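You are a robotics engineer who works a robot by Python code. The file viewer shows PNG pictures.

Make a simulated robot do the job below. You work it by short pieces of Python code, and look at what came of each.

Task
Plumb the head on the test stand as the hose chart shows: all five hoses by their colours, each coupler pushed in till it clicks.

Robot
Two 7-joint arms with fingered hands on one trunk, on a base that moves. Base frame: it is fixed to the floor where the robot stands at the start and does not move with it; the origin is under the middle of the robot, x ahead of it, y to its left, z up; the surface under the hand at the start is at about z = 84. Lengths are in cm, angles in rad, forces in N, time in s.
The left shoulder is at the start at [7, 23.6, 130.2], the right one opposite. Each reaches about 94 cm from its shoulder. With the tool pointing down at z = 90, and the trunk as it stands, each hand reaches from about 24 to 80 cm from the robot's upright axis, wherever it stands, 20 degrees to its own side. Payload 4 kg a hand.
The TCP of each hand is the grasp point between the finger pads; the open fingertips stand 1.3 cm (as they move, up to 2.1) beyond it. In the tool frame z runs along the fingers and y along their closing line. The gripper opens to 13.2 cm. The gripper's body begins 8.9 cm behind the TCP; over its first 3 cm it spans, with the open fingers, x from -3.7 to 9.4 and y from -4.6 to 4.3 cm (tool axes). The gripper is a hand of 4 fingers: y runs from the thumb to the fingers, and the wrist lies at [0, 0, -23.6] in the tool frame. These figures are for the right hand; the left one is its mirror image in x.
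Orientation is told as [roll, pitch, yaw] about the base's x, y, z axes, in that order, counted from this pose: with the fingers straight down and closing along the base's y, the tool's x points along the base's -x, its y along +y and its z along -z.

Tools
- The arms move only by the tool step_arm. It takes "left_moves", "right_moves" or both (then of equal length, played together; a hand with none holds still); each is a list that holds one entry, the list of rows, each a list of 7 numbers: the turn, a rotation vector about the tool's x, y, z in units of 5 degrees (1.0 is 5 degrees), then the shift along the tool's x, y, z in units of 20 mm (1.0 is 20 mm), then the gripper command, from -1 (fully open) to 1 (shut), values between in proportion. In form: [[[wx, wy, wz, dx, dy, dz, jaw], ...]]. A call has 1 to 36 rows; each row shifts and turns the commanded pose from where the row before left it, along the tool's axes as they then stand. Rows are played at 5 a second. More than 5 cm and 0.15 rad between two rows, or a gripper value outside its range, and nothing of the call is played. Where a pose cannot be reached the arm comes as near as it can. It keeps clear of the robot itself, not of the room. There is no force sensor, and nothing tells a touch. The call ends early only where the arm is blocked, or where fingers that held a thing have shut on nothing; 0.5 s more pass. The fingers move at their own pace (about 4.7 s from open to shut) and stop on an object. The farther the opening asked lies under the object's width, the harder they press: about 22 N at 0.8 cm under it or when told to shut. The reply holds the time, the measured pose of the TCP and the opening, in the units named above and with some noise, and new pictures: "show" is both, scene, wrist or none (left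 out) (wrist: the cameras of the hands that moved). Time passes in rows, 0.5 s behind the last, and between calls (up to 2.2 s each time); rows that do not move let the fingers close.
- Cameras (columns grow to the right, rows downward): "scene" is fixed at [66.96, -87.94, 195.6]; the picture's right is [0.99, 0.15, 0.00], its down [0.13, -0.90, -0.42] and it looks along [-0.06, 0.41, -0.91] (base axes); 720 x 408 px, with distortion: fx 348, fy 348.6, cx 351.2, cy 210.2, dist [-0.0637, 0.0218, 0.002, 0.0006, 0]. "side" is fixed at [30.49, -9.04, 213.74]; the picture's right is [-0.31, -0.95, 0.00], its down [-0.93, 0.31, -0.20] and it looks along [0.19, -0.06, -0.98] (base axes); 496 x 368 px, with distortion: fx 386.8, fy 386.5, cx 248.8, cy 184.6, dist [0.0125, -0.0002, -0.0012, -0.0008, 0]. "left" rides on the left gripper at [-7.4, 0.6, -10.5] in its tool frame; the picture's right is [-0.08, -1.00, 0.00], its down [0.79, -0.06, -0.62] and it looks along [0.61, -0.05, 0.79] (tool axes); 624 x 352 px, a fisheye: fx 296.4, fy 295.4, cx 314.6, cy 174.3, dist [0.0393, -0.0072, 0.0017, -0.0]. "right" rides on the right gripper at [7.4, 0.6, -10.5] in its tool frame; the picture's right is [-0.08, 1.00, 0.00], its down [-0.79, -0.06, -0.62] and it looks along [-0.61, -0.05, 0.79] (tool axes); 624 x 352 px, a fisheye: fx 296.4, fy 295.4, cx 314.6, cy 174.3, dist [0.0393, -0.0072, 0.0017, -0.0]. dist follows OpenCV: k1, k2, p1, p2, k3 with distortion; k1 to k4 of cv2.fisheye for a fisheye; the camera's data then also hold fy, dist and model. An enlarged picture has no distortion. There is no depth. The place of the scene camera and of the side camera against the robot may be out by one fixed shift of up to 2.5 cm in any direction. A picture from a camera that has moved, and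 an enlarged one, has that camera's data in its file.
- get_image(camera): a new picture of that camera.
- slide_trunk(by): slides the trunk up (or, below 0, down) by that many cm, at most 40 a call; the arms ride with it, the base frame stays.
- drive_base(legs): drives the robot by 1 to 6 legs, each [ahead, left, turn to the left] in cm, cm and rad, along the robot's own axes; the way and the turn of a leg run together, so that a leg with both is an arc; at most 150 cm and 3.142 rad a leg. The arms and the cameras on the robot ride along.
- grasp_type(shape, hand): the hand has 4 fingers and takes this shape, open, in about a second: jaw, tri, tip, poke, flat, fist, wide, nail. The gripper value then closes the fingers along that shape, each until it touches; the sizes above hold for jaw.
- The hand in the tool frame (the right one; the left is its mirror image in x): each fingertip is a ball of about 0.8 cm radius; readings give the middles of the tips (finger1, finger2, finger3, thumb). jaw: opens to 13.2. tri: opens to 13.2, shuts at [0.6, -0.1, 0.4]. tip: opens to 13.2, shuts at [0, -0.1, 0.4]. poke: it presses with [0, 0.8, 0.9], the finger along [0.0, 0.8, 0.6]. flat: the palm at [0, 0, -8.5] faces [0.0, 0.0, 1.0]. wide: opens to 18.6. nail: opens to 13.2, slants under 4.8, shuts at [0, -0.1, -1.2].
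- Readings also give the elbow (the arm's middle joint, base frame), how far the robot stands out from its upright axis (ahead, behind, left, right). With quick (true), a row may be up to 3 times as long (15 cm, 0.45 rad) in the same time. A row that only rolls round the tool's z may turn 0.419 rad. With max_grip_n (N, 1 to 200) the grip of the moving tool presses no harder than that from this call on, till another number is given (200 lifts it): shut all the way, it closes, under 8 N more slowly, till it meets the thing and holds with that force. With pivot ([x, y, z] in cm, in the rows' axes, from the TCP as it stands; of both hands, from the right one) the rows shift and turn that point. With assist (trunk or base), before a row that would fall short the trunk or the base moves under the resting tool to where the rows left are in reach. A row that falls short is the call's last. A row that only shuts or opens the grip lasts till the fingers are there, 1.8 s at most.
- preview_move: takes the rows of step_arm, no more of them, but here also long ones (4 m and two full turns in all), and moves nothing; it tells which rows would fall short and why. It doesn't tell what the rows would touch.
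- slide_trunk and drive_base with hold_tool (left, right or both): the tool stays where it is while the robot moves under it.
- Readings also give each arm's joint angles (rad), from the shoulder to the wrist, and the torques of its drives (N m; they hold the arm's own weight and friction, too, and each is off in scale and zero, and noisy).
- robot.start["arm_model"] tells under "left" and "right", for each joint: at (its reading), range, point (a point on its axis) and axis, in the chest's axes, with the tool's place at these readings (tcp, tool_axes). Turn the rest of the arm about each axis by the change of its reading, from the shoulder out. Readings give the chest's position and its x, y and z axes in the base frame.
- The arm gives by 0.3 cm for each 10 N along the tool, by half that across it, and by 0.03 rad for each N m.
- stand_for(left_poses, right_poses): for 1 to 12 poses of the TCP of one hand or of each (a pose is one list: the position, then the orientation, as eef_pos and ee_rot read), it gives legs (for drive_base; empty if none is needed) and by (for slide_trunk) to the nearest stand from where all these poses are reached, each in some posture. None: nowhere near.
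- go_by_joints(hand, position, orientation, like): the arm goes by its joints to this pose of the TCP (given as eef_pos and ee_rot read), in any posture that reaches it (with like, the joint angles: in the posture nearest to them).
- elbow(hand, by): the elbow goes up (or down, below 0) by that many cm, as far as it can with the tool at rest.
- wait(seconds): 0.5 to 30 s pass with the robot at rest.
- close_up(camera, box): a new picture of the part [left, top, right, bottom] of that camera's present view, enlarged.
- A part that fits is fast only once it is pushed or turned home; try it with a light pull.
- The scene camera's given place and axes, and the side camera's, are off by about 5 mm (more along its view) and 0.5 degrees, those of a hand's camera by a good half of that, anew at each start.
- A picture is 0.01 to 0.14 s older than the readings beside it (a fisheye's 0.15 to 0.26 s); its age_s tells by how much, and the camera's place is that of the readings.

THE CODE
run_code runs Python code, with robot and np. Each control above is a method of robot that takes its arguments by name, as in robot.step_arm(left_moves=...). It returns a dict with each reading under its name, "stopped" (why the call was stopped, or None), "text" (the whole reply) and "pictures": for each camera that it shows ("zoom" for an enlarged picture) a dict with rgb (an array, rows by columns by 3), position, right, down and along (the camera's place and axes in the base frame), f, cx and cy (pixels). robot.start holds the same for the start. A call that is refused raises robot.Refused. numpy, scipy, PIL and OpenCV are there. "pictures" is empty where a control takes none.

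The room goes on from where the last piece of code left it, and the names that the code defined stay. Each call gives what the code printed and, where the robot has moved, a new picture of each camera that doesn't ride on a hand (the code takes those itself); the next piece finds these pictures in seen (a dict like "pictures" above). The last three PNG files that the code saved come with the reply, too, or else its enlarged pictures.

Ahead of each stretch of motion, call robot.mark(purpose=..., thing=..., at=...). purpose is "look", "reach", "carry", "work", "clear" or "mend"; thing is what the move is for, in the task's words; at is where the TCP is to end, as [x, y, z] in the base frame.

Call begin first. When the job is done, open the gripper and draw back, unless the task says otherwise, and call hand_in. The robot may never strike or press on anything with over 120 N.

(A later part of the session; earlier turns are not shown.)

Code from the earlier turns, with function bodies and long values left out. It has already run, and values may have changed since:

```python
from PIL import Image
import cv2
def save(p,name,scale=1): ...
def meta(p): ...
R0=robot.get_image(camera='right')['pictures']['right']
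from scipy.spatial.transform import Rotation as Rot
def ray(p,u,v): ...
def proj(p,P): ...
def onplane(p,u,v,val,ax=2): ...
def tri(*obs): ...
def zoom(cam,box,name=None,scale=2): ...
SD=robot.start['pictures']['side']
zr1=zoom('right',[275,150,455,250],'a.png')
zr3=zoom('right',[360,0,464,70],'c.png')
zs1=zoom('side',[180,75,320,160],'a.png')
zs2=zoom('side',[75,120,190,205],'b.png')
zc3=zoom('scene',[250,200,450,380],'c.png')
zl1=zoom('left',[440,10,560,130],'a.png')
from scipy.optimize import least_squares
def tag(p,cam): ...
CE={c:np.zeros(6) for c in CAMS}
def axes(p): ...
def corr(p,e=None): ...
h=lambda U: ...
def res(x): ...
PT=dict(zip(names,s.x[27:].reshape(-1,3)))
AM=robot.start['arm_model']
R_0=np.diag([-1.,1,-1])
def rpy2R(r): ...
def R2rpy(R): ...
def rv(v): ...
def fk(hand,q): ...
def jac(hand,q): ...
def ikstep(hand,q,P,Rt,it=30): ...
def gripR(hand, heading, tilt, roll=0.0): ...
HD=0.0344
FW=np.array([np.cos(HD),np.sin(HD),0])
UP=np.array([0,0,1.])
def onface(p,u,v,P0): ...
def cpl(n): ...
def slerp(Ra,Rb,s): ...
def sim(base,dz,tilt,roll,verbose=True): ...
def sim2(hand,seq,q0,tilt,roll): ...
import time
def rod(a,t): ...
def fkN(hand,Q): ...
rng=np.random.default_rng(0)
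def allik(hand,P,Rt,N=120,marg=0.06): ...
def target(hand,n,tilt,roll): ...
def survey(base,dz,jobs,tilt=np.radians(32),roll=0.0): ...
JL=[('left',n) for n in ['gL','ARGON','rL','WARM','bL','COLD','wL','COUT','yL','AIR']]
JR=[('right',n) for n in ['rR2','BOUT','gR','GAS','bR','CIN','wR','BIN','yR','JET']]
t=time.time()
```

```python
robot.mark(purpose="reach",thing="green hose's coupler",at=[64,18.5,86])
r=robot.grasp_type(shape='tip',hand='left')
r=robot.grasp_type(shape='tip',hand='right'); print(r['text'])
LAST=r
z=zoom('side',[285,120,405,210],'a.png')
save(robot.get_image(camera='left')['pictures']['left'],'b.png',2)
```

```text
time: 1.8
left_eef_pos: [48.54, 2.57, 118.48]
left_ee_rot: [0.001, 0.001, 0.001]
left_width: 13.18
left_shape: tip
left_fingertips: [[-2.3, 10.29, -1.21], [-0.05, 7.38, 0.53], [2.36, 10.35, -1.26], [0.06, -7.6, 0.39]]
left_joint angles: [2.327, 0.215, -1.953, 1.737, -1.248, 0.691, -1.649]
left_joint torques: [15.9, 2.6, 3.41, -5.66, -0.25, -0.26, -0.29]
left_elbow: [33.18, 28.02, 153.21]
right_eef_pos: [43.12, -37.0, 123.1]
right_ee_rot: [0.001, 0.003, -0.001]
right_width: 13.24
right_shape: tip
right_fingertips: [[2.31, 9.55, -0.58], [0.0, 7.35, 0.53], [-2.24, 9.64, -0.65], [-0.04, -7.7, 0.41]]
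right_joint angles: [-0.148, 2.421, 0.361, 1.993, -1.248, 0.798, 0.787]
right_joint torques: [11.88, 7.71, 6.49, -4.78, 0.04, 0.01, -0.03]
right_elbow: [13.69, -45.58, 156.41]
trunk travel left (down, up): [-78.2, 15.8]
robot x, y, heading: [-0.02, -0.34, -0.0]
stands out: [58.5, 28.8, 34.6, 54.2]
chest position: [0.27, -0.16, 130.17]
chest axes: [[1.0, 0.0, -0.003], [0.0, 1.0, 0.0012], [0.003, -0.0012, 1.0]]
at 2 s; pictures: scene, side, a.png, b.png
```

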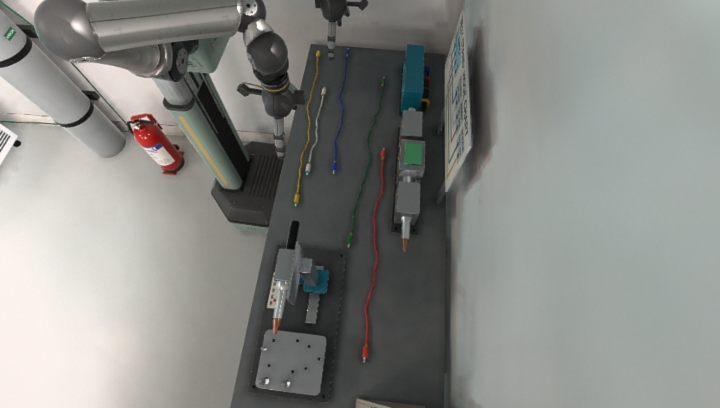

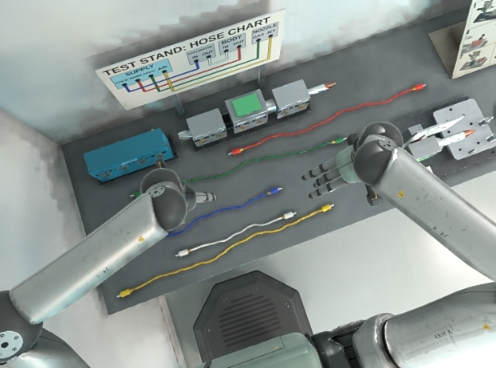

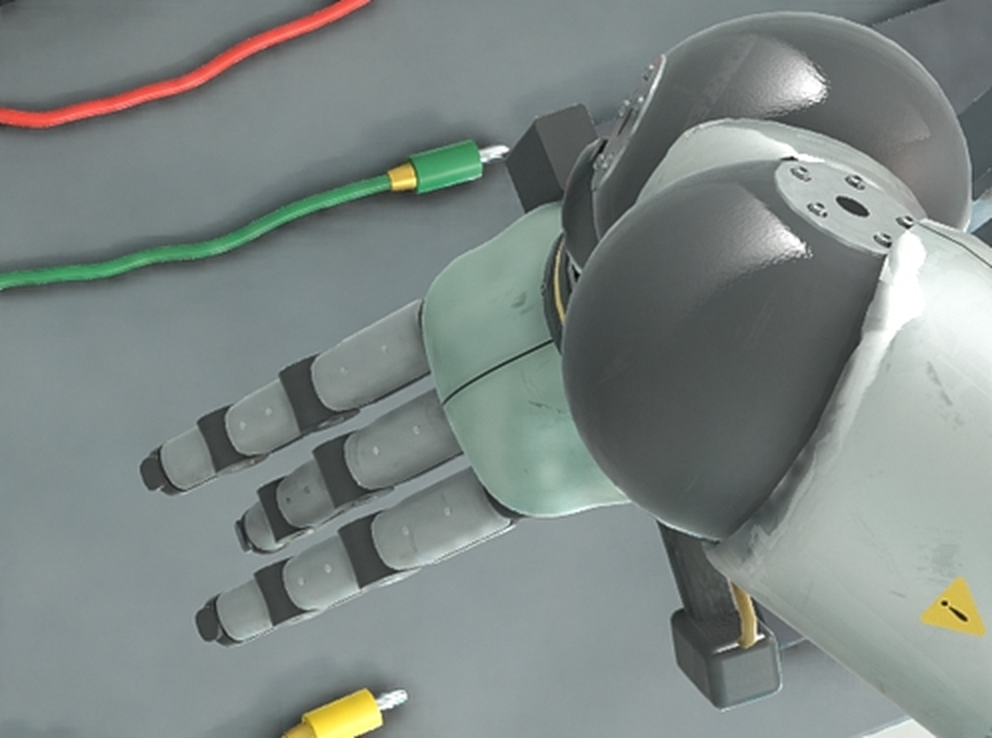

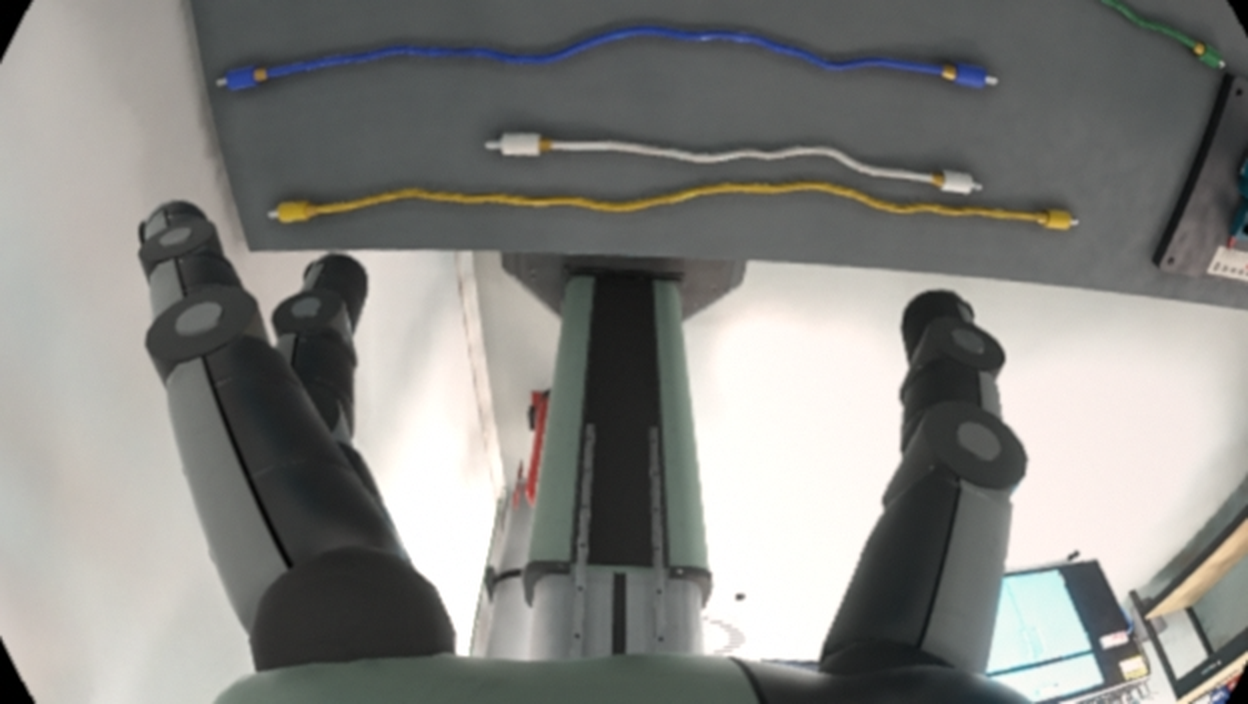

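```python
T=np.radians(30)
for dz in (-10,-18):
    survey((0,-23,-0.3),dz,JL[:4],T); survey((0,-21,0.25),dz,JL[3:]+JR,T)
```

```text
stand (0, -23, -0.3) -10
   l gL    75 m0.26 [ 1.9 -0.1  2.3  1.7  0.3  0.4  0.1] elb [ 45. -14. 130.] y [-18.  17.] z [107. 133.]
   l ARGON 91 m0.53 [-0.5  2.  -0.   1.8 -0.6 -0.1 -2.3] elb [ 32.  24. 133.] y [-14.  28.] z [ 91. 141.]
   l rL none
   l WARM  91 m0.42 [-0.3  1.8 -0.   1.7 -0.8 -0.1 -2.6] elb [ 28.  28. 127.] y [-8. 30.] z [ 92. 141.]
stand (0, -21, 0.25) -10
   l WARM  91 m0.45 [ 1.8  0.5 -2.1  1.2 -0.8  0.1 -2.6] elb [ 27.  25. 126.] y [ 2. 27.] z [ 97. 131.]
   l bL    53 m0.16 [ 1.9  0.5 -2.4  1.5 -1.3 -0.1 -0.8] elb [ 26.  26. 128.] y [25. 28.] z [126. 130.]
   l COLD  91 m0.43 [ 0.9  0.   0.3  1.2 -0.6 -1.5  1.7] elb [ 28.  12. 100.] y [ 3. 28.] z [ 99. 130.]
   l wL    50 m0.19 [ 2.   0.1 -2.3  1.9 -1.3  0.1 -0.1] elb [ 32.  12. 133.] y [ 9. 15.] z [131. 136.]
   l COUT  78 m0.35 [ 1.7 -0.  -1.8  1.1 -1.1 -0.2 -2.3] elb [ 35.   7. 122.] y [-3.  8.] z [ 98. 132.]
   l yL    60 m0.10 [-1.   2.5  0.6  2.  -1.3 -0.2 -0.5] elb [ 21.  30. 132.] y [29. 31.] z [130. 133.]
   l AIR   85 m0.53 [ 1.8  0.4 -2.   1.3 -0.9 -0.1 -2.4] elb [ 30.  21. 126.] y [-1. 22.] z [ 96. 133.]
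   r rR2   51 m0.09 [ 1.8  0.3 -2.5  1.1 -1.4  0.3 -0.6] elb [ 47. -41. 126.] y [-42. -41.] z [126. 126.]
   r BOUT  70 m0.43 [ 1.9  0.6 -2.1  1.7 -1.  -0.3 -1.9] elb [ 45. -51. 129.] y [-53. -30.] z [ 92. 135.]
   r gR    47 m0.09 [ 1.9  0.5 -2.5  1.6 -1.4  0.1 -0.4] elb [ 45. -51. 129.] y [-51. -50.] z [129. 130.]
   r GAS   94 m0.45 [ 1.9  0.8 -2.1  1.7 -1.  -0.3 -2. ] elb [ 42. -59. 128.] y [-60. -31.] z [ 91. 134.]
   r bR    53 m0.18 [ 2.  -0.1 -2.4  1.6 -1.3  0.5  0.1] elb [ 43. -29. 131.] y [-30. -27.] z [129. 134.]
   r CIN   88 m0.40 [ 1.9  0.  -2.1  1.2 -1.1 -0.1 -1.7] elb [ 45. -31. 128.] y [-34. -27.] z [ 98. 133.]
   r wR    49 m0.24 [ 2.  -0.1 -2.3  1.9 -1.2  0.5  0.4] elb [ 42. -30. 134.] y [-32. -28.] z [130. 136.]
   r BIN   70 m0.43 [ 1.9  0.4 -2.1  1.6 -1.  -0.2 -1.8] elb [ 46. -45. 130.] y [-47. -31.] z [ 93. 136.]
   r yR    49 m0.19 [ 2.   0.2 -2.4  2.3 -1.3  0.2  0.4] elb [ 45. -40. 134.] y [-43. -37.] z [131. 137.]
   r JET   95 m0.46 [ 1.9  1.  -2.1  1.8 -1.  -0.3 -2.2] elb [ 40. -63. 126.] y [-64. -26.] z [ 91. 137.]
stand (0, -23, -0.3) -18
   l gL    41 m0.27 [ 2.1 -0.1  2.3  1.7  0.3  0.5 -0. ] elb [ 43. -14. 128.] y [-19.  14.] z [106. 131.]
   l ARGON 71 m0.40 [-0.4  1.8  0.3  1.8 -1.1 -0.1 -2.5] elb [ 30.  27. 121.] y [-13.  28.] z [112. 138.]
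   l rL none
   l WARM  77 m0.54 [ 2.2  0.1  2.   1.7  0.9  0.  -1.6] elb [ 43.  -3. 131.] y [-8. 29.] z [110. 137.]
stand (0, -21, 0.25) -18
   l WARM  71 m0.45 [ 1.9  0.5 -2.1  1.2 -0.9  0.1 -2.6] elb [ 26.  25. 122.] y [ 2. 27.] z [ 93. 128.]
   l bL    50 m0.11 [ 2.1  0.5 -2.5  1.6 -1.3  0.1 -0.9] elb [ 24.  25. 126.] y [25. 26.] z [125. 127.]
   l COLD  74 m0.37 [ 2.   0.6 -2.2  1.1 -0.8  0.2 -2.6] elb [ 25.  26. 122.] y [ 4. 28.] z [ 94. 127.]
   l wL    53 m0.20 [ 2.2  0.1 -2.3  2.  -1.3  0.3 -0.2] elb [ 28.  12. 132.] y [ 7. 14.] z [129. 135.]
   l COUT  79 m0.33 [ 1.9 -0.1 -1.9  1.1 -1.1 -0.  -2.2] elb [ 34.   7. 121.] y [-3.  7.] z [ 94. 129.]
   l yL    10 m0.07 [-0.8  2.4  0.6  2.1 -1.4 -0.  -0.6] elb [ 17.  30. 129.] y [28. 30.] z [129. 131.]
   l AIR   75 m0.51 [ 1.9  0.4 -2.   1.3 -1.   0.1 -2.3] elb [ 29.  20. 123.] y [ 4. 22.] z [ 91. 130.]
   r rR2 none
   r BOUT  76 m0.38 [ 2.1  0.5 -2.2  1.7 -1.1 -0.1 -1.8] elb [ 43. -51. 127.] y [-53. -36.] z [ 87. 132.]
   r gR none
   r GAS   91 m0.38 [ 2.1  0.8 -2.2  1.8 -1.1 -0.1 -2. ] elb [ 41. -59. 125.] y [-60. -41.] z [ 86. 131.]
   r bR    43 m0.16 [ 2.2 -0.1 -2.4  1.7 -1.3  0.6  0. ] elb [ 40. -30. 129.] y [-31. -30.] z [128. 129.]
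   r CIN   75 m0.38 [ 2.  -0.  -2.2  1.2 -1.1  0.1 -1.6] elb [ 43. -31. 126.] y [-33. -26.] z [ 93. 130.]
   r wR    46 m0.24 [ 2.2 -0.  -2.2  2.  -1.2  0.6  0.4] elb [ 39. -32. 132.] y [-34. -28.] z [129. 136.]
   r BIN   72 m0.38 [ 2.1  0.4 -2.2  1.6 -1.1 -0.1 -1.7] elb [ 44. -45. 127.] y [-47. -32.] z [ 88. 133.]
   r yR    49 m0.15 [ 2.3  0.3 -2.3  2.4 -1.3  0.4  0.3] elb [ 41. -43. 132.] y [-45. -38.] z [130. 137.]
   r JET   87 m0.37 [ 2.2  0.9 -2.2  1.8 -1.1 -0.1 -2.1] elb [ 38. -63. 123.] y [-64. -27.] z [ 86. 134.]
at 2 s; pictures: none, as the robot has not moved
```

```python
def target(hand,n,tilt,roll,proll=-0.035):
    if n=='rR2': P=np.array([68,-43,85.3]); Rt=gripR(hand,-np.pi/2,tilt,proll)
    elif n in PT: P=PT[n]-FW*1.9; Rt=gripR(hand,HD,tilt,roll)
    else: P,hd=cpl(n); Rt=gripR(hand,hd,tilt,proll)
    return P-Rt[:,2]*0.9,Rt
def best(base,dz,hand,n,tilt=np.radians(29),roll=0.0):
    ch=np.array([0.27+base[0],-0.16+base[1],130.17+dz]); B=rv([0,0,base[2]])
    P,Rt=target(hand,n,tilt,roll); Q,pts=allik(hand,B.T@(P-ch),B.T@Rt,N=90,marg=0.02)
    k=(Q[:,0]>1)&(Q[:,2]<-1.3)&(Q[:,1]<1.5)&(np.abs(Q[:,5])<1.2)
    if not k.any(): return -1,None,None
    Q=Q[k];pts=pts[k];rg=np.array(AM[hand]['range']); m=np.minimum(Q-rg[:,0],rg[:,1]-Q).min(1); i=m.argmax()
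    return m[i],Q[i],pts[i,3]@B.T+ch
def row(base,dz,jobs):
    s=''
    for hand,n in jobs:
        m,q,e=best(base,dz,hand,n); s+=' %s %.2f'%(n,m)+('(%d)'%e[1] if e is not None and n in('ARGON','WARM','COLD','bL','yL') else '')
    print(base,dz,s)
for dz in (0,-5):
    for b in [(0,-23,-0.3),(0,-23,-0.4),(0,-30,-0.3),(0,-30,-0.4),(1,-35,-0.2)]: row(b,dz,JL[:4])
    for b in [(0,-21,0.25),(0,-21,0.35),(1,-22,0.15),(0,-25,0.3)]: row(b,dz,JL[:2]+JL[3:]+JR)
z=zoom('side',[330,190,430,260],'a.png')
```

```text
(0, -23, -0.3) 0  gL 0.22 ARGON 0.41(27) rL 0.07 WARM 0.27(28)
(0, -23, -0.4) 0  gL 0.22 ARGON -1.00 rL 0.10 WARM -1.00
(0, -30, -0.3) 0  gL 0.28 ARGON 0.25(21) rL 0.14 WARM -1.00
(0, -30, -0.4) 0  gL 0.27 ARGON -1.00 rL 0.12 WARM -1.00
(1, -35, -0.2) 0  gL 0.32 ARGON 0.22(17) rL 0.15 WARM 0.10(17)
(0, -21, 0.25) 0  gL 0.13 ARGON 0.46(22) WARM 0.42(24) bL 0.26(26) COLD 0.35(25) wL 0.19 COUT 0.33 yL 0.19(31) AIR 0.50 rR2 0.17 BOUT 0.52 gR 0.18 GAS 0.55 bR 0.18 CIN 0.41 wR 0.21 BIN 0.49 yR 0.17 JET 0.59
(0, -21, 0.35) 0  gL -1.00 ARGON 0.46(19) WARM 0.38(21) bL 0.27(25) COLD 0.32(22) wL 0.20 COUT 0.14 yL 0.20(30) AIR 0.49 rR2 0.17 BOUT 0.50 gR 0.16 GAS 0.54 bR 0.18 CIN 0.43 wR 0.21 BIN 0.48 yR 0.15 JET 0.58
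(1, -22, 0.15) 0  gL 0.25 ARGON 0.49(24) WARM 0.40(26) bL 0.24(28) COLD 0.33(27) wL 0.15 COUT 0.50 yL 0.16(32) AIR 0.56 rR2 0.15 BOUT 0.51 gR 0.18 GAS 0.54 bR 0.15 CIN 0.30 wR 0.18 BIN 0.50 yR 0.17 JET 0.58
(0, -25, 0.3) 0  gL -1.00 ARGON 0.43(18) WARM 0.37(19) bL 0.29(23) COLD 0.31(20) wL 0.19 COUT 0.34 yL 0.22(29) AIR 0.49 rR2 0.16 BOUT 0.47 gR 0.17 GAS 0.54 bR 0.15 CIN 0.36 wR 0.21 BIN 0.48 yR 0.19 JET 0.55
(0, -23, -0.3) -5  gL 0.17 ARGON 0.42(27) rL 0.06 WARM 0.10(29)
(0, -23, -0.4) -5  gL 0.13 ARGON -1.00 rL 0.09 WARM -1.00
(0, -30, -0.3) -5  gL 0.20 ARGON -1.00 rL 0.09 WARM -1.00
(0, -30, -0.4) -5  gL 0.15 ARGON -1.00 rL 0.12 WARM -1.00
(1, -35, -0.2) -5  gL 0.24 ARGON 0.20(18) rL 0.13 WARM 0.09(18)
(0, -21, 0.25) -5  gL 0.19 ARGON 0.50(23) WARM 0.43(24) bL 0.22(27) COLD 0.34(26) wL 0.20 COUT 0.33 yL 0.14(31) AIR 0.57 rR2 0.13 BOUT 0.47 gR 0.12 GAS 0.50 bR 0.18 CIN 0.41 wR 0.24 BIN 0.44 yR 0.17 JET 0.52
(0, -21, 0.35) -5  gL -1.00 ARGON 0.47(20) WARM 0.42(22) bL 0.23(25) COLD 0.35(23) wL 0.21 COUT 0.18 yL 0.17(30) AIR 0.53 rR2 0.14 BOUT 0.44 gR 0.11 GAS 0.47 bR 0.14 CIN 0.41 wR 0.22 BIN 0.42 yR 0.16 JET 0.48
(1, -22, 0.15) -5  gL 0.22 ARGON 0.49(25) WARM 0.42(26) bL 0.19(28) COLD 0.35(27) wL 0.17 COUT 0.49 yL 0.10(32) AIR 0.58 rR2 0.13 BOUT 0.47 gR 0.15 GAS 0.51 bR 0.15 CIN 0.28 wR 0.20 BIN 0.44 yR 0.20 JET 0.50
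(0, -25, 0.3) -5  gL 0.06 ARGON 0.45(19) WARM 0.38(20) bL 0.25(23) COLD 0.31(21) wL 0.19 COUT 0.36 yL 0.17(29) AIR 0.51 rR2 0.12 BOUT 0.44 gR 0.13 GAS 0.46 bR 0.18 CIN 0.37 wR 0.19 BIN 0.44 yR 0.20 JET 0.48
at 2 s; pictures: a.png
```

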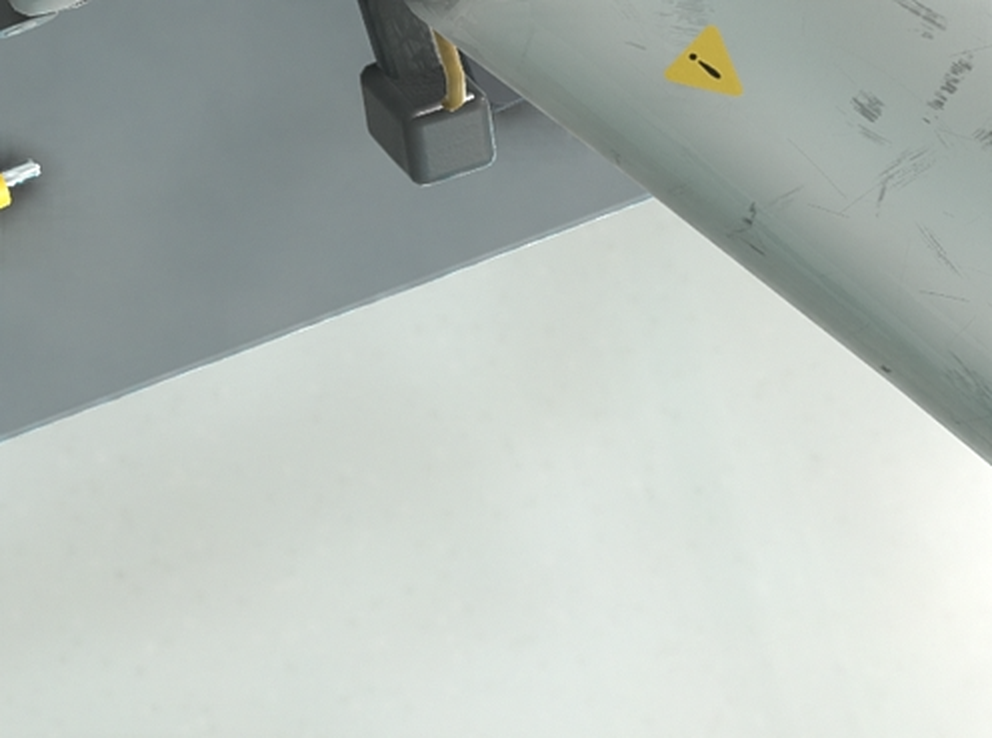

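```python
robot.mark(purpose="reach",thing="green hose's coupler",at=[64,18.5,86])
r=robot.drive_base(legs=[[4.5,-31.5,-0.21]],hold_tool='left'); print(r['text']); LAST=r
```

```text
time: 7.4
left_eef_pos: [48.45, 2.8, 118.36]
left_ee_rot: [0.002, 0.004, -0.005]
left_width: 13.18
left_shape: tip
left_fingertips: [[-2.3, 10.16, -1.21], [-0.05, 7.38, 0.53], [2.25, 10.2, -1.22], [0.06, -7.6, 0.39]]
left_joint angles: [2.712, 0.946, -2.381, 2.1, -1.466, 0.599, -2.065]
left_joint torques: [10.86, -10.25, 3.91, -5.12, -0.23, -0.34, -0.29]
left_elbow: [27.61, 23.38, 149.17]
right_eef_pos: [38.25, -66.78, 122.99]
right_ee_rot: [-0.002, 0.002, -0.157]
right_width: 13.23
right_shape: tip
right_fingertips: [[2.19, 10.16, -1.09], [0.0, 7.35, 0.53], [-2.32, 10.07, -1.15], [-0.04, -7.7, 0.41]]
right_joint angles: [-0.15, 2.423, 0.361, 1.991, -1.246, 0.798, 0.787]
right_joint torques: [11.98, 7.7, 6.62, -4.34, 0.01, 0.0, -0.04]
right_elbow: [7.96, -71.18, 156.22]
trunk travel left (down, up): [-78.1, 15.9]
robot x, y, heading: [1.19, -23.68, -0.155]
stands out: [52.2, 28.8, 58.8, 53.9]
chest position: [1.86, -23.8, 130.2]
chest axes: [[0.9876, -0.1572, -0.0023], [0.1572, 0.9876, -0.0002], [0.0023, -0.0002, 1.0]]
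cut short: leg 1
at 7 s; pictures: scene, side
```

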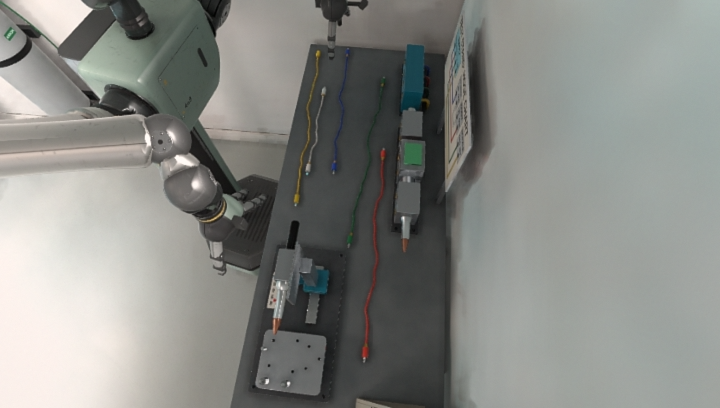

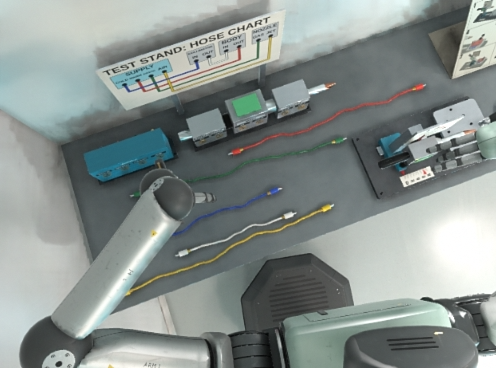

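```python
def meas(hand,r=None):
    r=r or LAST
    return np.array(r[hand+'_eef_pos'],float), rpy2R(r[hand+'_ee_rot'])
CMD={hd:meas(hd) for hd in ('left','right')}; JAW={'left':-1.,'right':-1.}
w2g=lambda w: float(np.clip(1-2*w/13.2,-1,1))
def bez(pts,s):
    pts=[np.array(p,float) for p in pts]
    while len(pts)>1: pts=[a+(b-a)*s for a,b in zip(pts[:-1],pts[1:])]
    return pts[0]
ss=lambda s: (lambda t: t*t*(3-2*t))(float(np.clip(s,0,1)))
def curve(start,P,R,via=(),rot=(0,1),v=3.0,w=0.11,nmin=2,ease=(True,True)):
    P0,Ra=start; S=np.linspace(0,1,301)
    ps=np.array([bez([P0,*via,P],s) for s in S])
    fr=np.array([s if rot==(0,1) else ss((s-rot[0])/(rot[1]-rot[0])) for s in S])
    ang=np.linalg.norm(Rot.from_matrix(R@Ra.T).as_rotvec())
    c=np.r_[0,np.cumsum(np.maximum(np.linalg.norm(np.diff(ps,axis=0),axis=1)/v,np.diff(fr)*ang/w)+1e-9)]
    n=max(nmin,int(np.ceil(c[-1]+1.5*sum(ease)*min(1,c[-1]/2))))
    vel=np.array([min(1,(i+1)/4 if ease[0] else 1,(n-i)/4 if ease[1] else 1) for i in range(n)])
    cs=np.cumsum(vel)/vel.sum()*c[-1]
    out=[]
    for x in cs:
        s=np.interp(x,c,S); out.append((bez([P0,*via,P],s),slerp(Ra,R,np.interp(s,S,fr))))
    return out
def torows(start,poses,g):
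    p,R=start; rows=[]
    gs=g if hasattr(g,'__len__') else [g]*len(poses)
    for (p2,R2),gg in zip(poses,gs):
        wv=Rot.from_matrix(R.T@R2).as_rotvec()/np.radians(5); d=R.T@(p2-p)/2
        rows.append([float(x) for x in (*wv,*d,gg)]); p,R=p2,R2
    return rows
def preview(hand,poses):
    return robot.preview_move(**{hand+'_moves':[torows(CMD[hand],poses,JAW[hand])]})['text']
LOG=[]
def status(hand,r):
    p,R=meas(hand,r); pc,Rc=CMD[hand]
    print(hand,'t',r['time'],'stop',r['stopped'],'pos',p,'err',p-pc,'rerr',Rot.from_matrix(R@Rc.T).as_rotvec(),'w',r[hand+'_width'])
    print('   tips',r[hand+'_fingertips'][1],r[hand+'_fingertips'][3],'q',np.array(r[hand+'_joint angles']),'elbow',r[hand+'_elbow'],'tau',r[hand+'_joint torques'],'chest z',r['chest position'][2])
def play(moves,**kw):
    # moves: {hand:(poses,g)}
    global LAST
    n=max(len(m[0]) for m in moves.values()); a={}; fin={}
    for hd,(poses,g) in moves.items():
        g=JAW[hd] if g is None else g
        gs=list(g) if hasattr(g,'__len__') else [g]*len(poses)
        poses=list(poses)+[poses[-1]]*(n-len(poses)); gs=gs+[gs[-1]]*(n-len(gs))
        a[hd+'_moves']=[torows(CMD[hd],poses,gs)]; fin[hd]=(poses[-1],gs[-1])
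    r=robot.step_arm(**a,**kw); LAST=r
    for hd in fin: CMD[hd],JAW[hd]=fin[hd]; status(hd,r)
    LOG.append((dict(CMD),r))
    extra=[l for l in r['text'].split('\n') if not l.startswith(('time','left_','right_','trunk','robot x','stands','chest'))]
    if extra: print(extra)
    return r
TILT=np.radians(30)
Pg,hd=cpl('gL'); Rg=gripR('left',hd,TILT,-0.02)
path=curve(CMD['left'],Pg-Rg[:,2]*0.9+UP*5,Rg,via=[Pg+[-2,-3,22]],rot=(0.0,0.9))
print(len(path))
Pi,Ri=target('left','ARGON',TILT,0)
print(preview('left',path+[(Pg-Rg[:,2]*0.9,Rg),(Pi-FW*4,Ri),(Pi,Ri)]))
```

```text
21
every row is in reach
left fingertips at the last pose, as now bent (base frame): [[70.5, 24.3, 93.9], [69.5, 21.5, 91.2], [66.5, 24.2, 91.6], [70.0, 6.5, 91.3]]
at 7 s; pictures: scene, side
```

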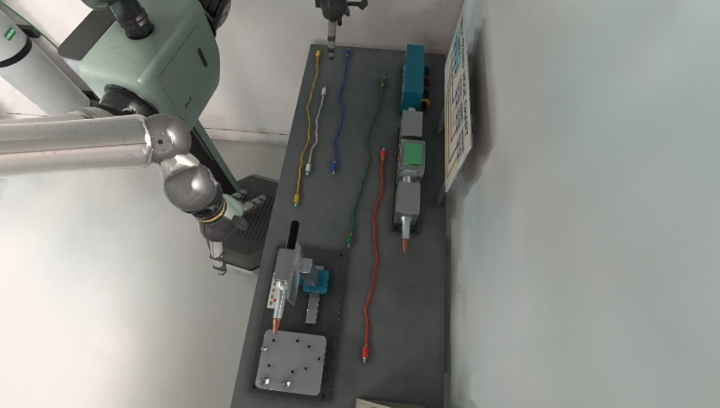

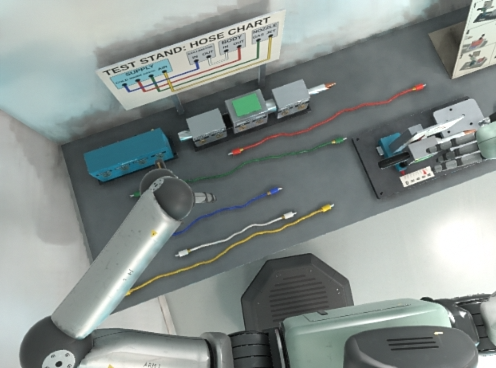

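```python
robot.mark(purpose="reach",thing="green hose's coupler",at=[float(x) for x in Pg-Rg[:,2]*0.9])
r=play({'left':(path,w2g(3.6))})
def snap(cam): return tag(robot.get_image(camera=cam)['pictures'][cam],cam)
def zoomat(cam,P,half,name=None,scale=1):
    p=corr(snap(cam)); u,v=proj(p,P)[0]; H,W=p['rgb'].shape[:2]
    hv=half if cam in('left','right') else half*H/W
    u=np.clip(u,half,W-half); v=np.clip(v,hv,H-hv)
    z=tag(zoom(cam,[u-half,v-hv,u+half,v+hv],name,scale),cam)
    if cam in CMD: z['tool']=meas(cam); z['cmd']=CMD[cam]
    return z
L1=snap('left'); save(L1,'a.png',1.5)
zg1=zoomat('left',Pg+[0,0.6,0],56,'b.png',1.5); print(meta(zg1))
```

```text
left t 12.7 stop None pos [63.75 18.57 91.29] err [-0.087  0.083  0.199] rerr [ 0.    -0.003 -0.004] w 3.64
   tips [-0.05, 2.56, 0.55] [0.05, -2.79, 0.28] q [ 1.805  0.733 -2.396  1.417 -1.283 -0.124 -0.796] elbow [42.04, 15.47, 134.2] tau [18.85, -2.34, 2.96, -3.01, -0.96, -0.69, -0.26] chest z 130.12
["left joints allow a turn about the tool's z of: [2.269, -3.84]"]
{'position': array([ 63.01,  19.71, 104.05]), 'right': array([0.998, 0.006, 0.059]), 'down': array([-0.002, -0.99 ,  0.141]), 'along': array([ 0.059, -0.141, -0.988]), 'f': 1580.0, 'cx': 321.0, 'cy': 544.1, 'age_s': 0.2, 'cam': 'left', 'tool': (array([63.75, 18.57, 91.29]), array([[-0.042, -0.998,  0.05 ],
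       [-0.865,  0.062,  0.498],
       [-0.5  , -0.023, -0.866]])), 'cmd': (array([63.837, 18.487, 91.091]), array([[-0.04 , -0.998,  0.046],
       [-0.865,  0.057,  0.498],
       [-0.5  , -0.02 , -0.866]]))}
at 13 s; pictures: scene, side, a.png, b.png
```

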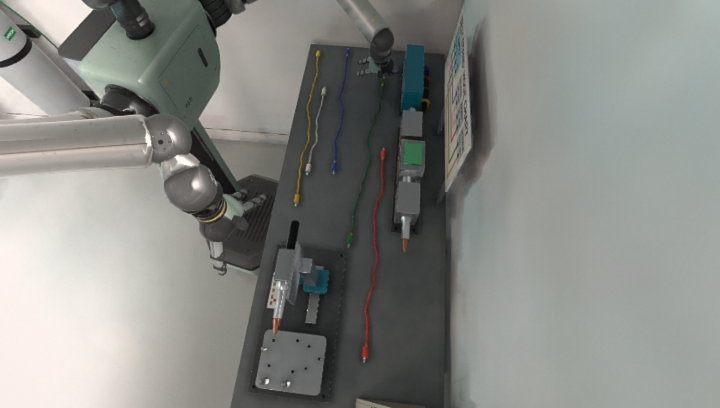

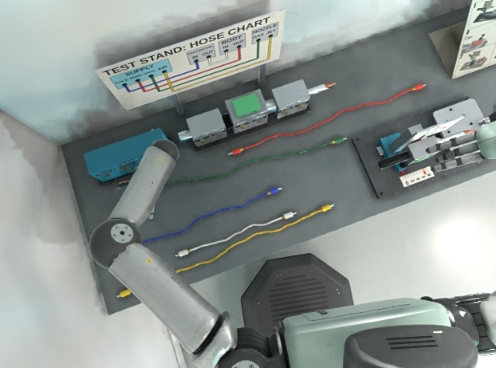

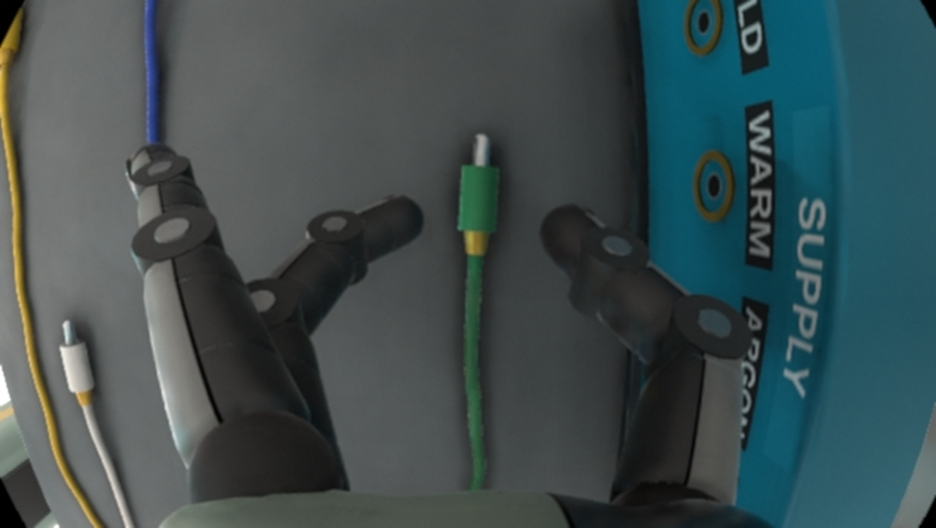

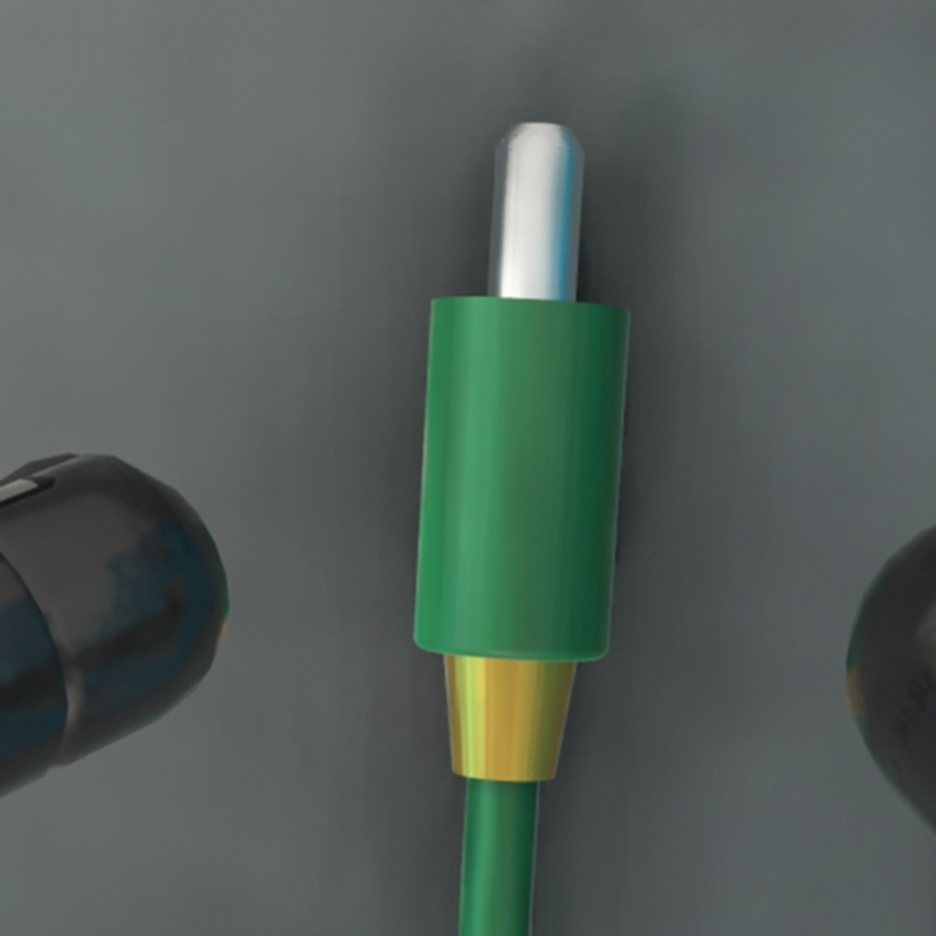

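```python
from scipy.ndimage import map_coordinates, gaussian_filter
def pin(p,P):
    c=(np.atleast_2d(P)-p['position'])@np.stack([p['right'],p['down'],p['along']],1)
    return np.stack([p['f']*c[:,0]/c[:,2]+p['cx'],p['f']*c[:,1]/c[:,2]+p['cy']],1)
DIM=dict(r=0.8,L=2.8,rp=0.35,Lp=1.4,Lf=1.0,rf0=0.55,rf1=0.41)
def axis_of(yaw,pit): return np.array([np.cos(yaw)*np.cos(pit),np.sin(yaw)*np.cos(pit),np.sin(pit)])
def cmodel(p,x,D=DIM,parts='spf'):
    O_=x[:3]; a=axis_of(x[3],x[4]); c=p['position']-O_; n=c-(c@a)*a; d=np.linalg.norm(n); n/=d; b=np.cross(a,n)
    segs=[]
    def side(s0,s1,r0,r1,k):
        s=np.linspace(s0,s1,k)[:,None]; r=np.linspace(r0,r1,k)[:,None]
        for sg in (1,-1): segs.append(O_+s*a+r*(r/d*n+sg*np.sqrt(1-(r/d)**2)*b))
    def arc(s,r,k,m=1.25):
        t=np.linspace(-m,m,k)[:,None]; segs.append(O_+s*a+r*(np.cos(t)*n+np.sin(t)*b))
    side(-D['L']+.12,-.1,D['r'],D['r'],24); arc(0,D['r'],18); arc(-D['L'],D['r'],18)
    if 'p' in parts: side(.15,D['Lp']-.3,D['rp'],D['rp'],6); arc(D['Lp'],0.2,5,.9)
    if 'f' in parts:
        k=(D['rf1']-D['rf0']); side(-D['L']-.2*D['Lf'],-D['L']-.9*D['Lf'],D['rf0']+.2*k,D['rf0']+.9*k,6); arc(-D['L']-D['Lf'],D['rf1'],8,1.0)
    uv=[pin(p,s) for s in segs]; nn=[]
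    for u in uv:
        t=np.gradient(u,axis=0); t/=np.linalg.norm(t,axis=1)[:,None]; nn.append(np.c_[-t[:,1],t[:,0]])
    return np.vstack(uv),np.vstack(nn)
def prep(p,sig=1.0): return gaussian_filter(p['rgb'].astype(float),(sig,sig,0))
def edges(im,uv,nn,rad):
    t=np.arange(-rad-1,rad+1.01,.5); S=uv[:,None]+t[None,:,None]*nn[:,None]
    v=np.stack([map_coordinates(im[...,k],[S[...,1],S[...,0]],order=1,mode='nearest') for k in range(im.shape[2])],-1)
    g=np.linalg.norm(v[:,4:]-v[:,:-4],axis=2)/2; tt=t[2:-2]
    i=(g*np.exp(-0.5*(tt/(rad*0.9))**2)).argmax(1); off=[]
    for gi,ii in zip(g,i):
        lo,hi=max(0,ii-4),min(len(tt),ii+5); w_=np.clip(gi[lo:hi]-0.6*gi[ii],0,None)+1e-9; off.append((w_*tt[lo:hi]).sum()/w_.sum())
    return uv+np.array(off)[:,None]*nn,g[np.arange(len(g)),i]
def coarse(im,uv,nn,R):
    gx=np.gradient(im,axis=1);gy=np.gradient(im,axis=0);H,W=im.shape[:2];bs=(-1,0,0)
    for du in range(-R,R+1,2):
        for dv in range(-R,R+1,2):
            u=np.clip((uv[:,0]+du).round().astype(int),0,W-1);v=np.clip((uv[:,1]+dv).round().astype(int),0,H-1)
            sc=np.minimum(np.linalg.norm(gx[v,u]*nn[:,:1]+gy[v,u]*nn[:,1:],axis=1),6).sum()
            if sc>bs[0]: bs=(sc,du,dv)
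    return bs[1:]
def fitc(z,x0,prior=None,parts='spf',R=60,dims=(),name=None,rads=(10,6,4,3)):
    p=corr(z); x=np.array(x0,float); D=dict(DIM); im=prep(z)
    if R:
        du,dv=coarse(prep(z,2.5),*cmodel(p,x,D,parts),R); dep=(x[:3]-p['position'])@p['along']
        x[:3]+=(du*p['right']+dv*p['down'])*dep/p['f']
    y=np.r_[x,[D[k] for k in dims]]
    for rad in rads:
        D.update(zip(dims,y[5:])); uv,nn=cmodel(p,y[:5],D,parts); E,g=edges(im,uv,nn,rad); wt=np.clip(g/6,0,1)
        def f(y):
            D.update(zip(dims,y[5:])); r=((cmodel(p,y[:5],D,parts)[0]-E)*nn).sum(1)*wt
            return np.r_[r,prior(y) if prior else []]
        s=least_squares(f,y,loss='soft_l1' if rad>4 else 'cauchy',f_scale=0.7); y=s.x
    if name:
        o=z['rgb'].copy()
        for u,v in cmodel(p,y[:5],D,parts)[0]: cv2.circle(o,(int(round(u)),int(round(v))),1,(255,0,255),-1)
        save(o,name)
    return y,float(np.median(np.abs(s.fun)))
x0=np.r_[PT['gL_T']-1.4*axis_of(hd,0),hd,0]
y,e=fitc(zg1,x0,dims=('L','rp','Lp','Lf','rf0','rf1'),name='a.png'); print(y,e)
zw=zoomat('left',PT['WARM'],52,'b.png'); zcold=zoomat('left',PT['COLD'],52,'c.png'); zwl=zoomat('left',PT['wL_T']-[0,2.5,0],52)
```

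```text
code17:13: RuntimeWarning: invalid value encountered in sqrt
  for sg in (1,-1): segs.append(O_+s*a+r*(r/d*n+sg*np.sqrt(1-(r/d)**2)*b))
[64.399 20.958 84.918  1.519  0.006  2.765  0.256  1.389  1.01   0.558
  0.423] 0.14227549892783797
at 13 s; pictures: a.png, b.png, c.png
```

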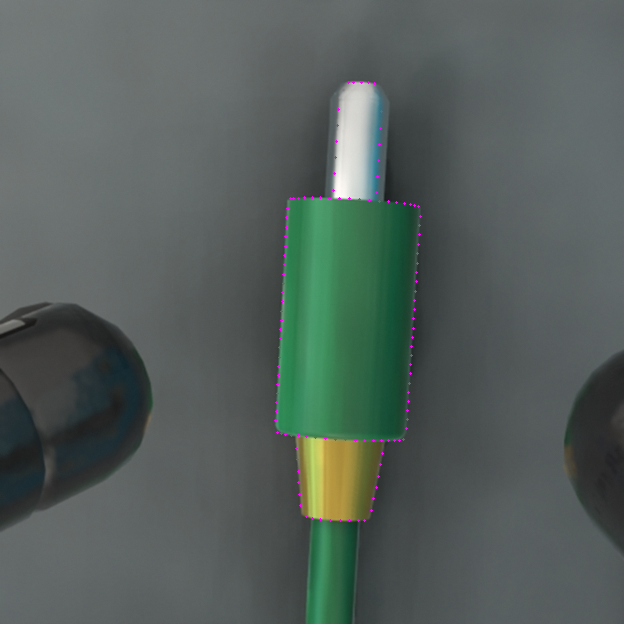

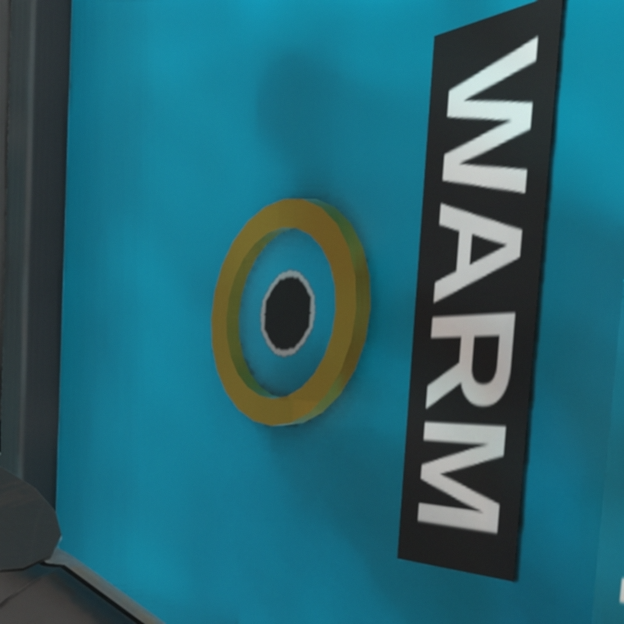

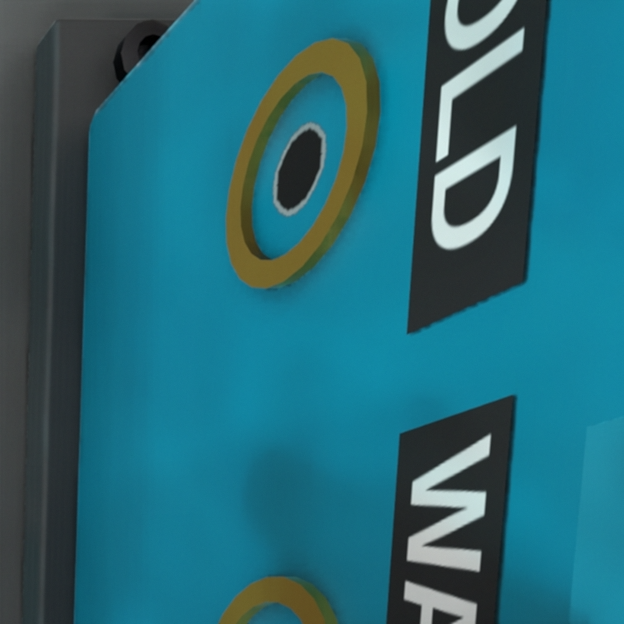

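```python
import warnings; warnings.filterwarnings('ignore')
DIM.update(L=2.765,Lp=1.39,Lf=1.01,rf0=0.558,rf1=0.423,rp=0.35)
PD=dict(Ro=1.4,Ri=1.05,t=0.2,rh=0.45)
def pmodel(p,X,D=PD,hole=True,mask=None):
    c=p['position']-X; n=c-(c@FW)*FW; n/=np.linalg.norm(n); b=np.cross(FW,n); segs=[]
    def arc(s,r,t0,t1,k):
        t=np.linspace(t0,t1,k)[:,None]; segs.append(X+s*FW+r*(np.cos(t)*n+np.sin(t)*b))
    arc(0,D['Ro'],-1.45,1.45,24); arc(-D['t'],D['Ro'],1.6,4.68,24)
    arc(-D['t'],D['Ri'],-1.2,1.2,16); arc(0,D['Ri'],2.15,4.13,14)
    if hole: arc(0,D['rh'],0,6.1,24)
    uv=[pin(p,s) for s in segs]; nn=[]
    for u in uv:
        t=np.gradient(u,axis=0); t/=np.linalg.norm(t,axis=1)[:,None]; nn.append(np.c_[-t[:,1],t[:,0]])
    return np.vstack(uv),np.vstack(nn)
def goldim(z,sig):
    a=prep(z,sig); s=a.sum(2)+30
    return np.stack([(a[...,0]-a[...,2])/s*300,a.mean(2)*0.25],-1)
def fitp(z,X0,dims=(),prior=None,R=40,hole=True,name=None,rads=(10,6,4,3),base=None):
    p=corr(z); X=np.array(X0,float); D=dict(PD); im=goldim(z,1.0)
    if R:
        du,dv=coarse(goldim(z,2.5),*pmodel(p,X,D,hole),R); dep=(X-p['position'])@p['along']; X+=(du*p['right']+dv*p['down'])*dep/p['f']
    y=np.r_[X,[D[k] for k in dims]]
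    for rad in rads:
        D.update(zip(dims,y[3:])); uv,nn=pmodel(p,y[:3],D,hole); E,g=edges(im,uv,nn,rad); wt=np.clip(g/5,0,1)
        def f(y):
            D.update(zip(dims,y[3:])); return np.r_[((pmodel(p,y[:3],D,hole)[0]-E)*nn).sum(1)*wt,prior(y) if prior else []]
        s=least_squares(f,y,loss='soft_l1' if rad>4 else 'cauchy',f_scale=0.7); y=s.x
    if name:
        o=z['rgb'].copy() if base is None else np.array(Image.open(base))
        for u,v in pmodel(p,y[:3],D,hole)[0]: cv2.circle(o,(int(round(u)),int(round(v))),1,(255,0,0),-1)
        save(o,name)
    return y,float(np.median(np.abs(s.fun)))
yw,e=fitp(zw,PT['WARM'],dims=('Ri','t','rh'),name='a.png',R=80); print(yw,e)
yc,e=fitp(zcold,PT['COLD']+yw[:3]-PT['WARM'],dims=('Ri','t','rh'),R=60); print(yc,e, np.linalg.norm(yc[:3]-yw[:3]))
_,hw=cpl('wL'); print(fitc(zwl,np.r_[PT['wL_T']-1.4*axis_of(hw,0),hw,0],parts='sf',rads=(6,4,3)))
for z_,n in ((zr3,'wR'),(zr3,'bR'),(zl1,'bR'),(zl1,'wR'),(zr1,'rL')):
    _,hw=cpl(n); print(n,fitc(z_,np.r_[PT[n+'_T']-1.4*axis_of(hw,0),hw,0],parts='sf',R=4,rads=(3,2,2)))
```

```text
[73.23  20.344 88.887  1.032  0.14   0.542] 0.2538316189209573
[73.059 27.051 88.798  1.04   0.146  0.516] 0.2883846994714425 6.710113510558836
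(array([41.02 , 12.166, 84.892,  1.59 ,  0.003]), 0.054639353242224145)
wR (array([ 41.569, -26.944,  85.104,  -1.54 ,  -0.064]), 0.2371478594749395)
bR (array([ 50.875, -25.087,  85.028,  -1.497,  -0.021]), 0.15651137765619194)
bR (array([ 50.683, -25.383,  84.794,  -1.499,   0.045]), 0.20400590856280099)
wR (array([ 41.614, -26.612,  85.654,  -1.538,   0.02 ]), 0.14096997654158705)
rL (array([ 67.978, -14.285,  84.584,   1.688,   0.123]), 0.18066470767142842)
at 13 s; pictures: a.png
```

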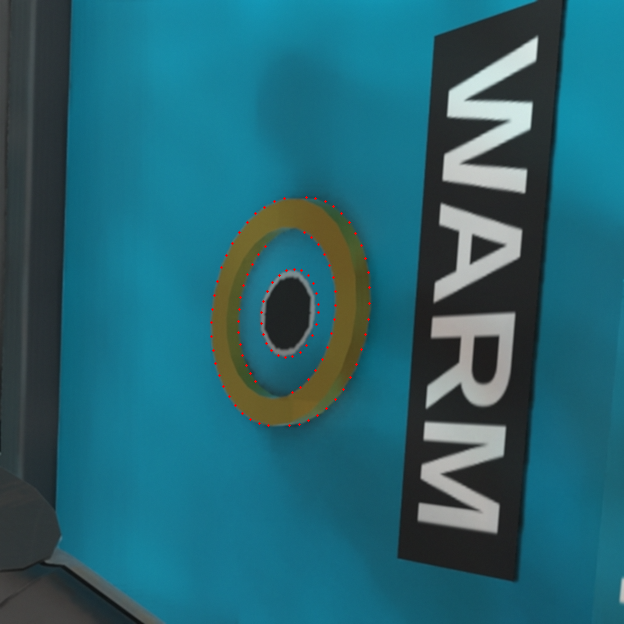

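```python
for k in DIM: DIM[k]*=1.0068
PD.update(Ro=1.252,Ri=0.926,t=0.13,rh=0.475)
P_,R_=meas('left')
for e in (np.zeros(6),CE['left']):
    p=corr(zg1,e); print(pin(p,[P_+R_@[0,0,0.43],P_+R_@[-.05,2.56-.8,.55],P_+R_@[.05,-2.79+.95,.28]])*1.5)
zf=zoomat('left',P_+R_@[0,0,0.43],95,'a.png')
def fitball(z,C,r,a0,a1):
    p=corr(z); im=prep(z); C=np.array(C,float)
    def mod(C):
        d=C-p['position']; L=np.linalg.norm(d); d/=L; u=p['right']-(p['right']@d)*d; u/=np.linalg.norm(u); v=np.cross(d,u)
        t=np.radians(np.linspace(a0,a1,40))[:,None]
        uv=pin(p,C-d*r*r/L+r*np.sqrt(1-(r/L)**2)*(np.cos(t)*u+np.sin(t)*v)); tt=np.gradient(uv,axis=0); tt/=np.linalg.norm(tt,axis=1)[:,None]
        return uv,np.c_[-tt[:,1],tt[:,0]]
    for rad in (25,15,8,4):
        uv,nn=mod(C); E,g=edges(im,uv,nn,rad); s=least_squares(lambda C:((mod(C.copy())[0]-E)*nn).sum(1),C,loss='soft_l1'); C=s.x
    return C,np.median(np.abs(s.fun))
for t_,r_,a0,a1 in (([0,2.56,.55],.8,-100,50),([0,-2.79,.28],.95,140,290)):
    C,e=fitball(zf,P_+R_@t_,r_,a0,a1); print(R_.T@(C-P_),e)
yg,e=fitc(zg1,y[:5],parts='sf',R=0); print(yg,e)
print(fitp(zw,PT['WARM'],R=80,hole=False),fitp(zcold,PT['COLD']+[.4,.2,-.3],R=60,hole=False))
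```

```text
[[479.036 647.327]
 [163.223 607.03 ]
 [808.944 691.555]]
[[499.097 624.932]
 [186.106 585.281]
 [826.175 668.45 ]]
[0.157 2.361 0.686] 0.505785670547488
[ 0.245 -3.006  0.699] 0.330026321354617
[64.408 20.967 84.786  1.52   0.007] 0.10400749330039319
(array([72.165, 20.269, 90.473]), 0.2062946534340495) (array([71.978, 26.26 , 90.437]), 0.20942603386723424)
at 13 s; pictures: a.png
```

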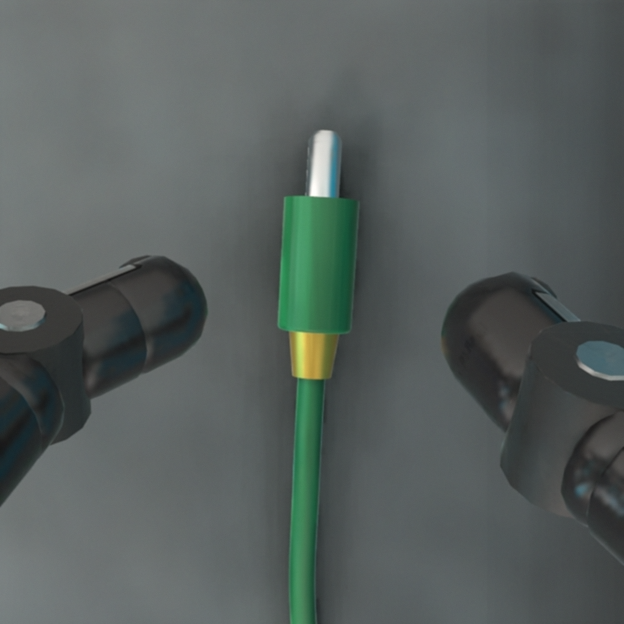

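```python
CE['left']=CE['left']+[-0.2,0,-0.1,0,0,0]
yg,e=fitc(zg1,yg,parts='sf',R=30); print(yg,e)
PINCH=np.array([0,0,0.43]); BACK=1.95; TILT=np.radians(33)
def tocmd(hand,P,R):
    p,Rm=meas(hand); pc,Rc=CMD[hand]
    return P-(p-pc),(Rm@Rc.T).T@R
def grasp_pose(hand,y,tilt=None,roll=0.,dz=0.09,back=None):
    R=gripR(hand,y[3],TILT if tilt is None else tilt,roll)
    return y[:3]-(back or BACK)*axis_of(y[3],y[4])+UP*dz-R@PINCH,R
P,R=grasp_pose('left',yg); print(P)
robot.mark(purpose="reach",thing="green hose's coupler",at=P.tolist())
Pc,Rc=tocmd('left',P,R)
r=play({'left':(curve(CMD['left'],Pc,Rc,via=[Pc+UP*2.5],v=1.5),w2g(2.8))})
zg2=zoomat('left',yg[:3]-[0,1.2,0],80,'a.png')
print(fitc(zg2,yg,parts='sf',R=30))
```

```text
[64.202 20.98  84.874  1.52   0.007] 0.10401760232420998
[64.09  18.799 85.311]
left t 14.5 stop None pos [64.13 18.8  85.49] err [-0.048  0.084  0.379] rerr [ 0.003 -0.006 -0.002] w 2.84
   tips [0.04, 2.25, 0.47] [0.04, -2.3, 0.31] q [ 1.597  0.663 -2.304  1.23  -1.276 -0.192 -0.826] elbow [43.85, 13.21, 128.74] tau [16.85, -0.56, 1.19, -2.12, -0.21, 0.06, -0.33] chest z 130.2
["left joints allow a turn about the tool's z of: [2.269, -3.84]"]
(array([64.28 , 21.084, 84.812,  1.519,  0.007]), 0.1119408216905297)
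at 15 s; pictures: scene, side, a.png
```

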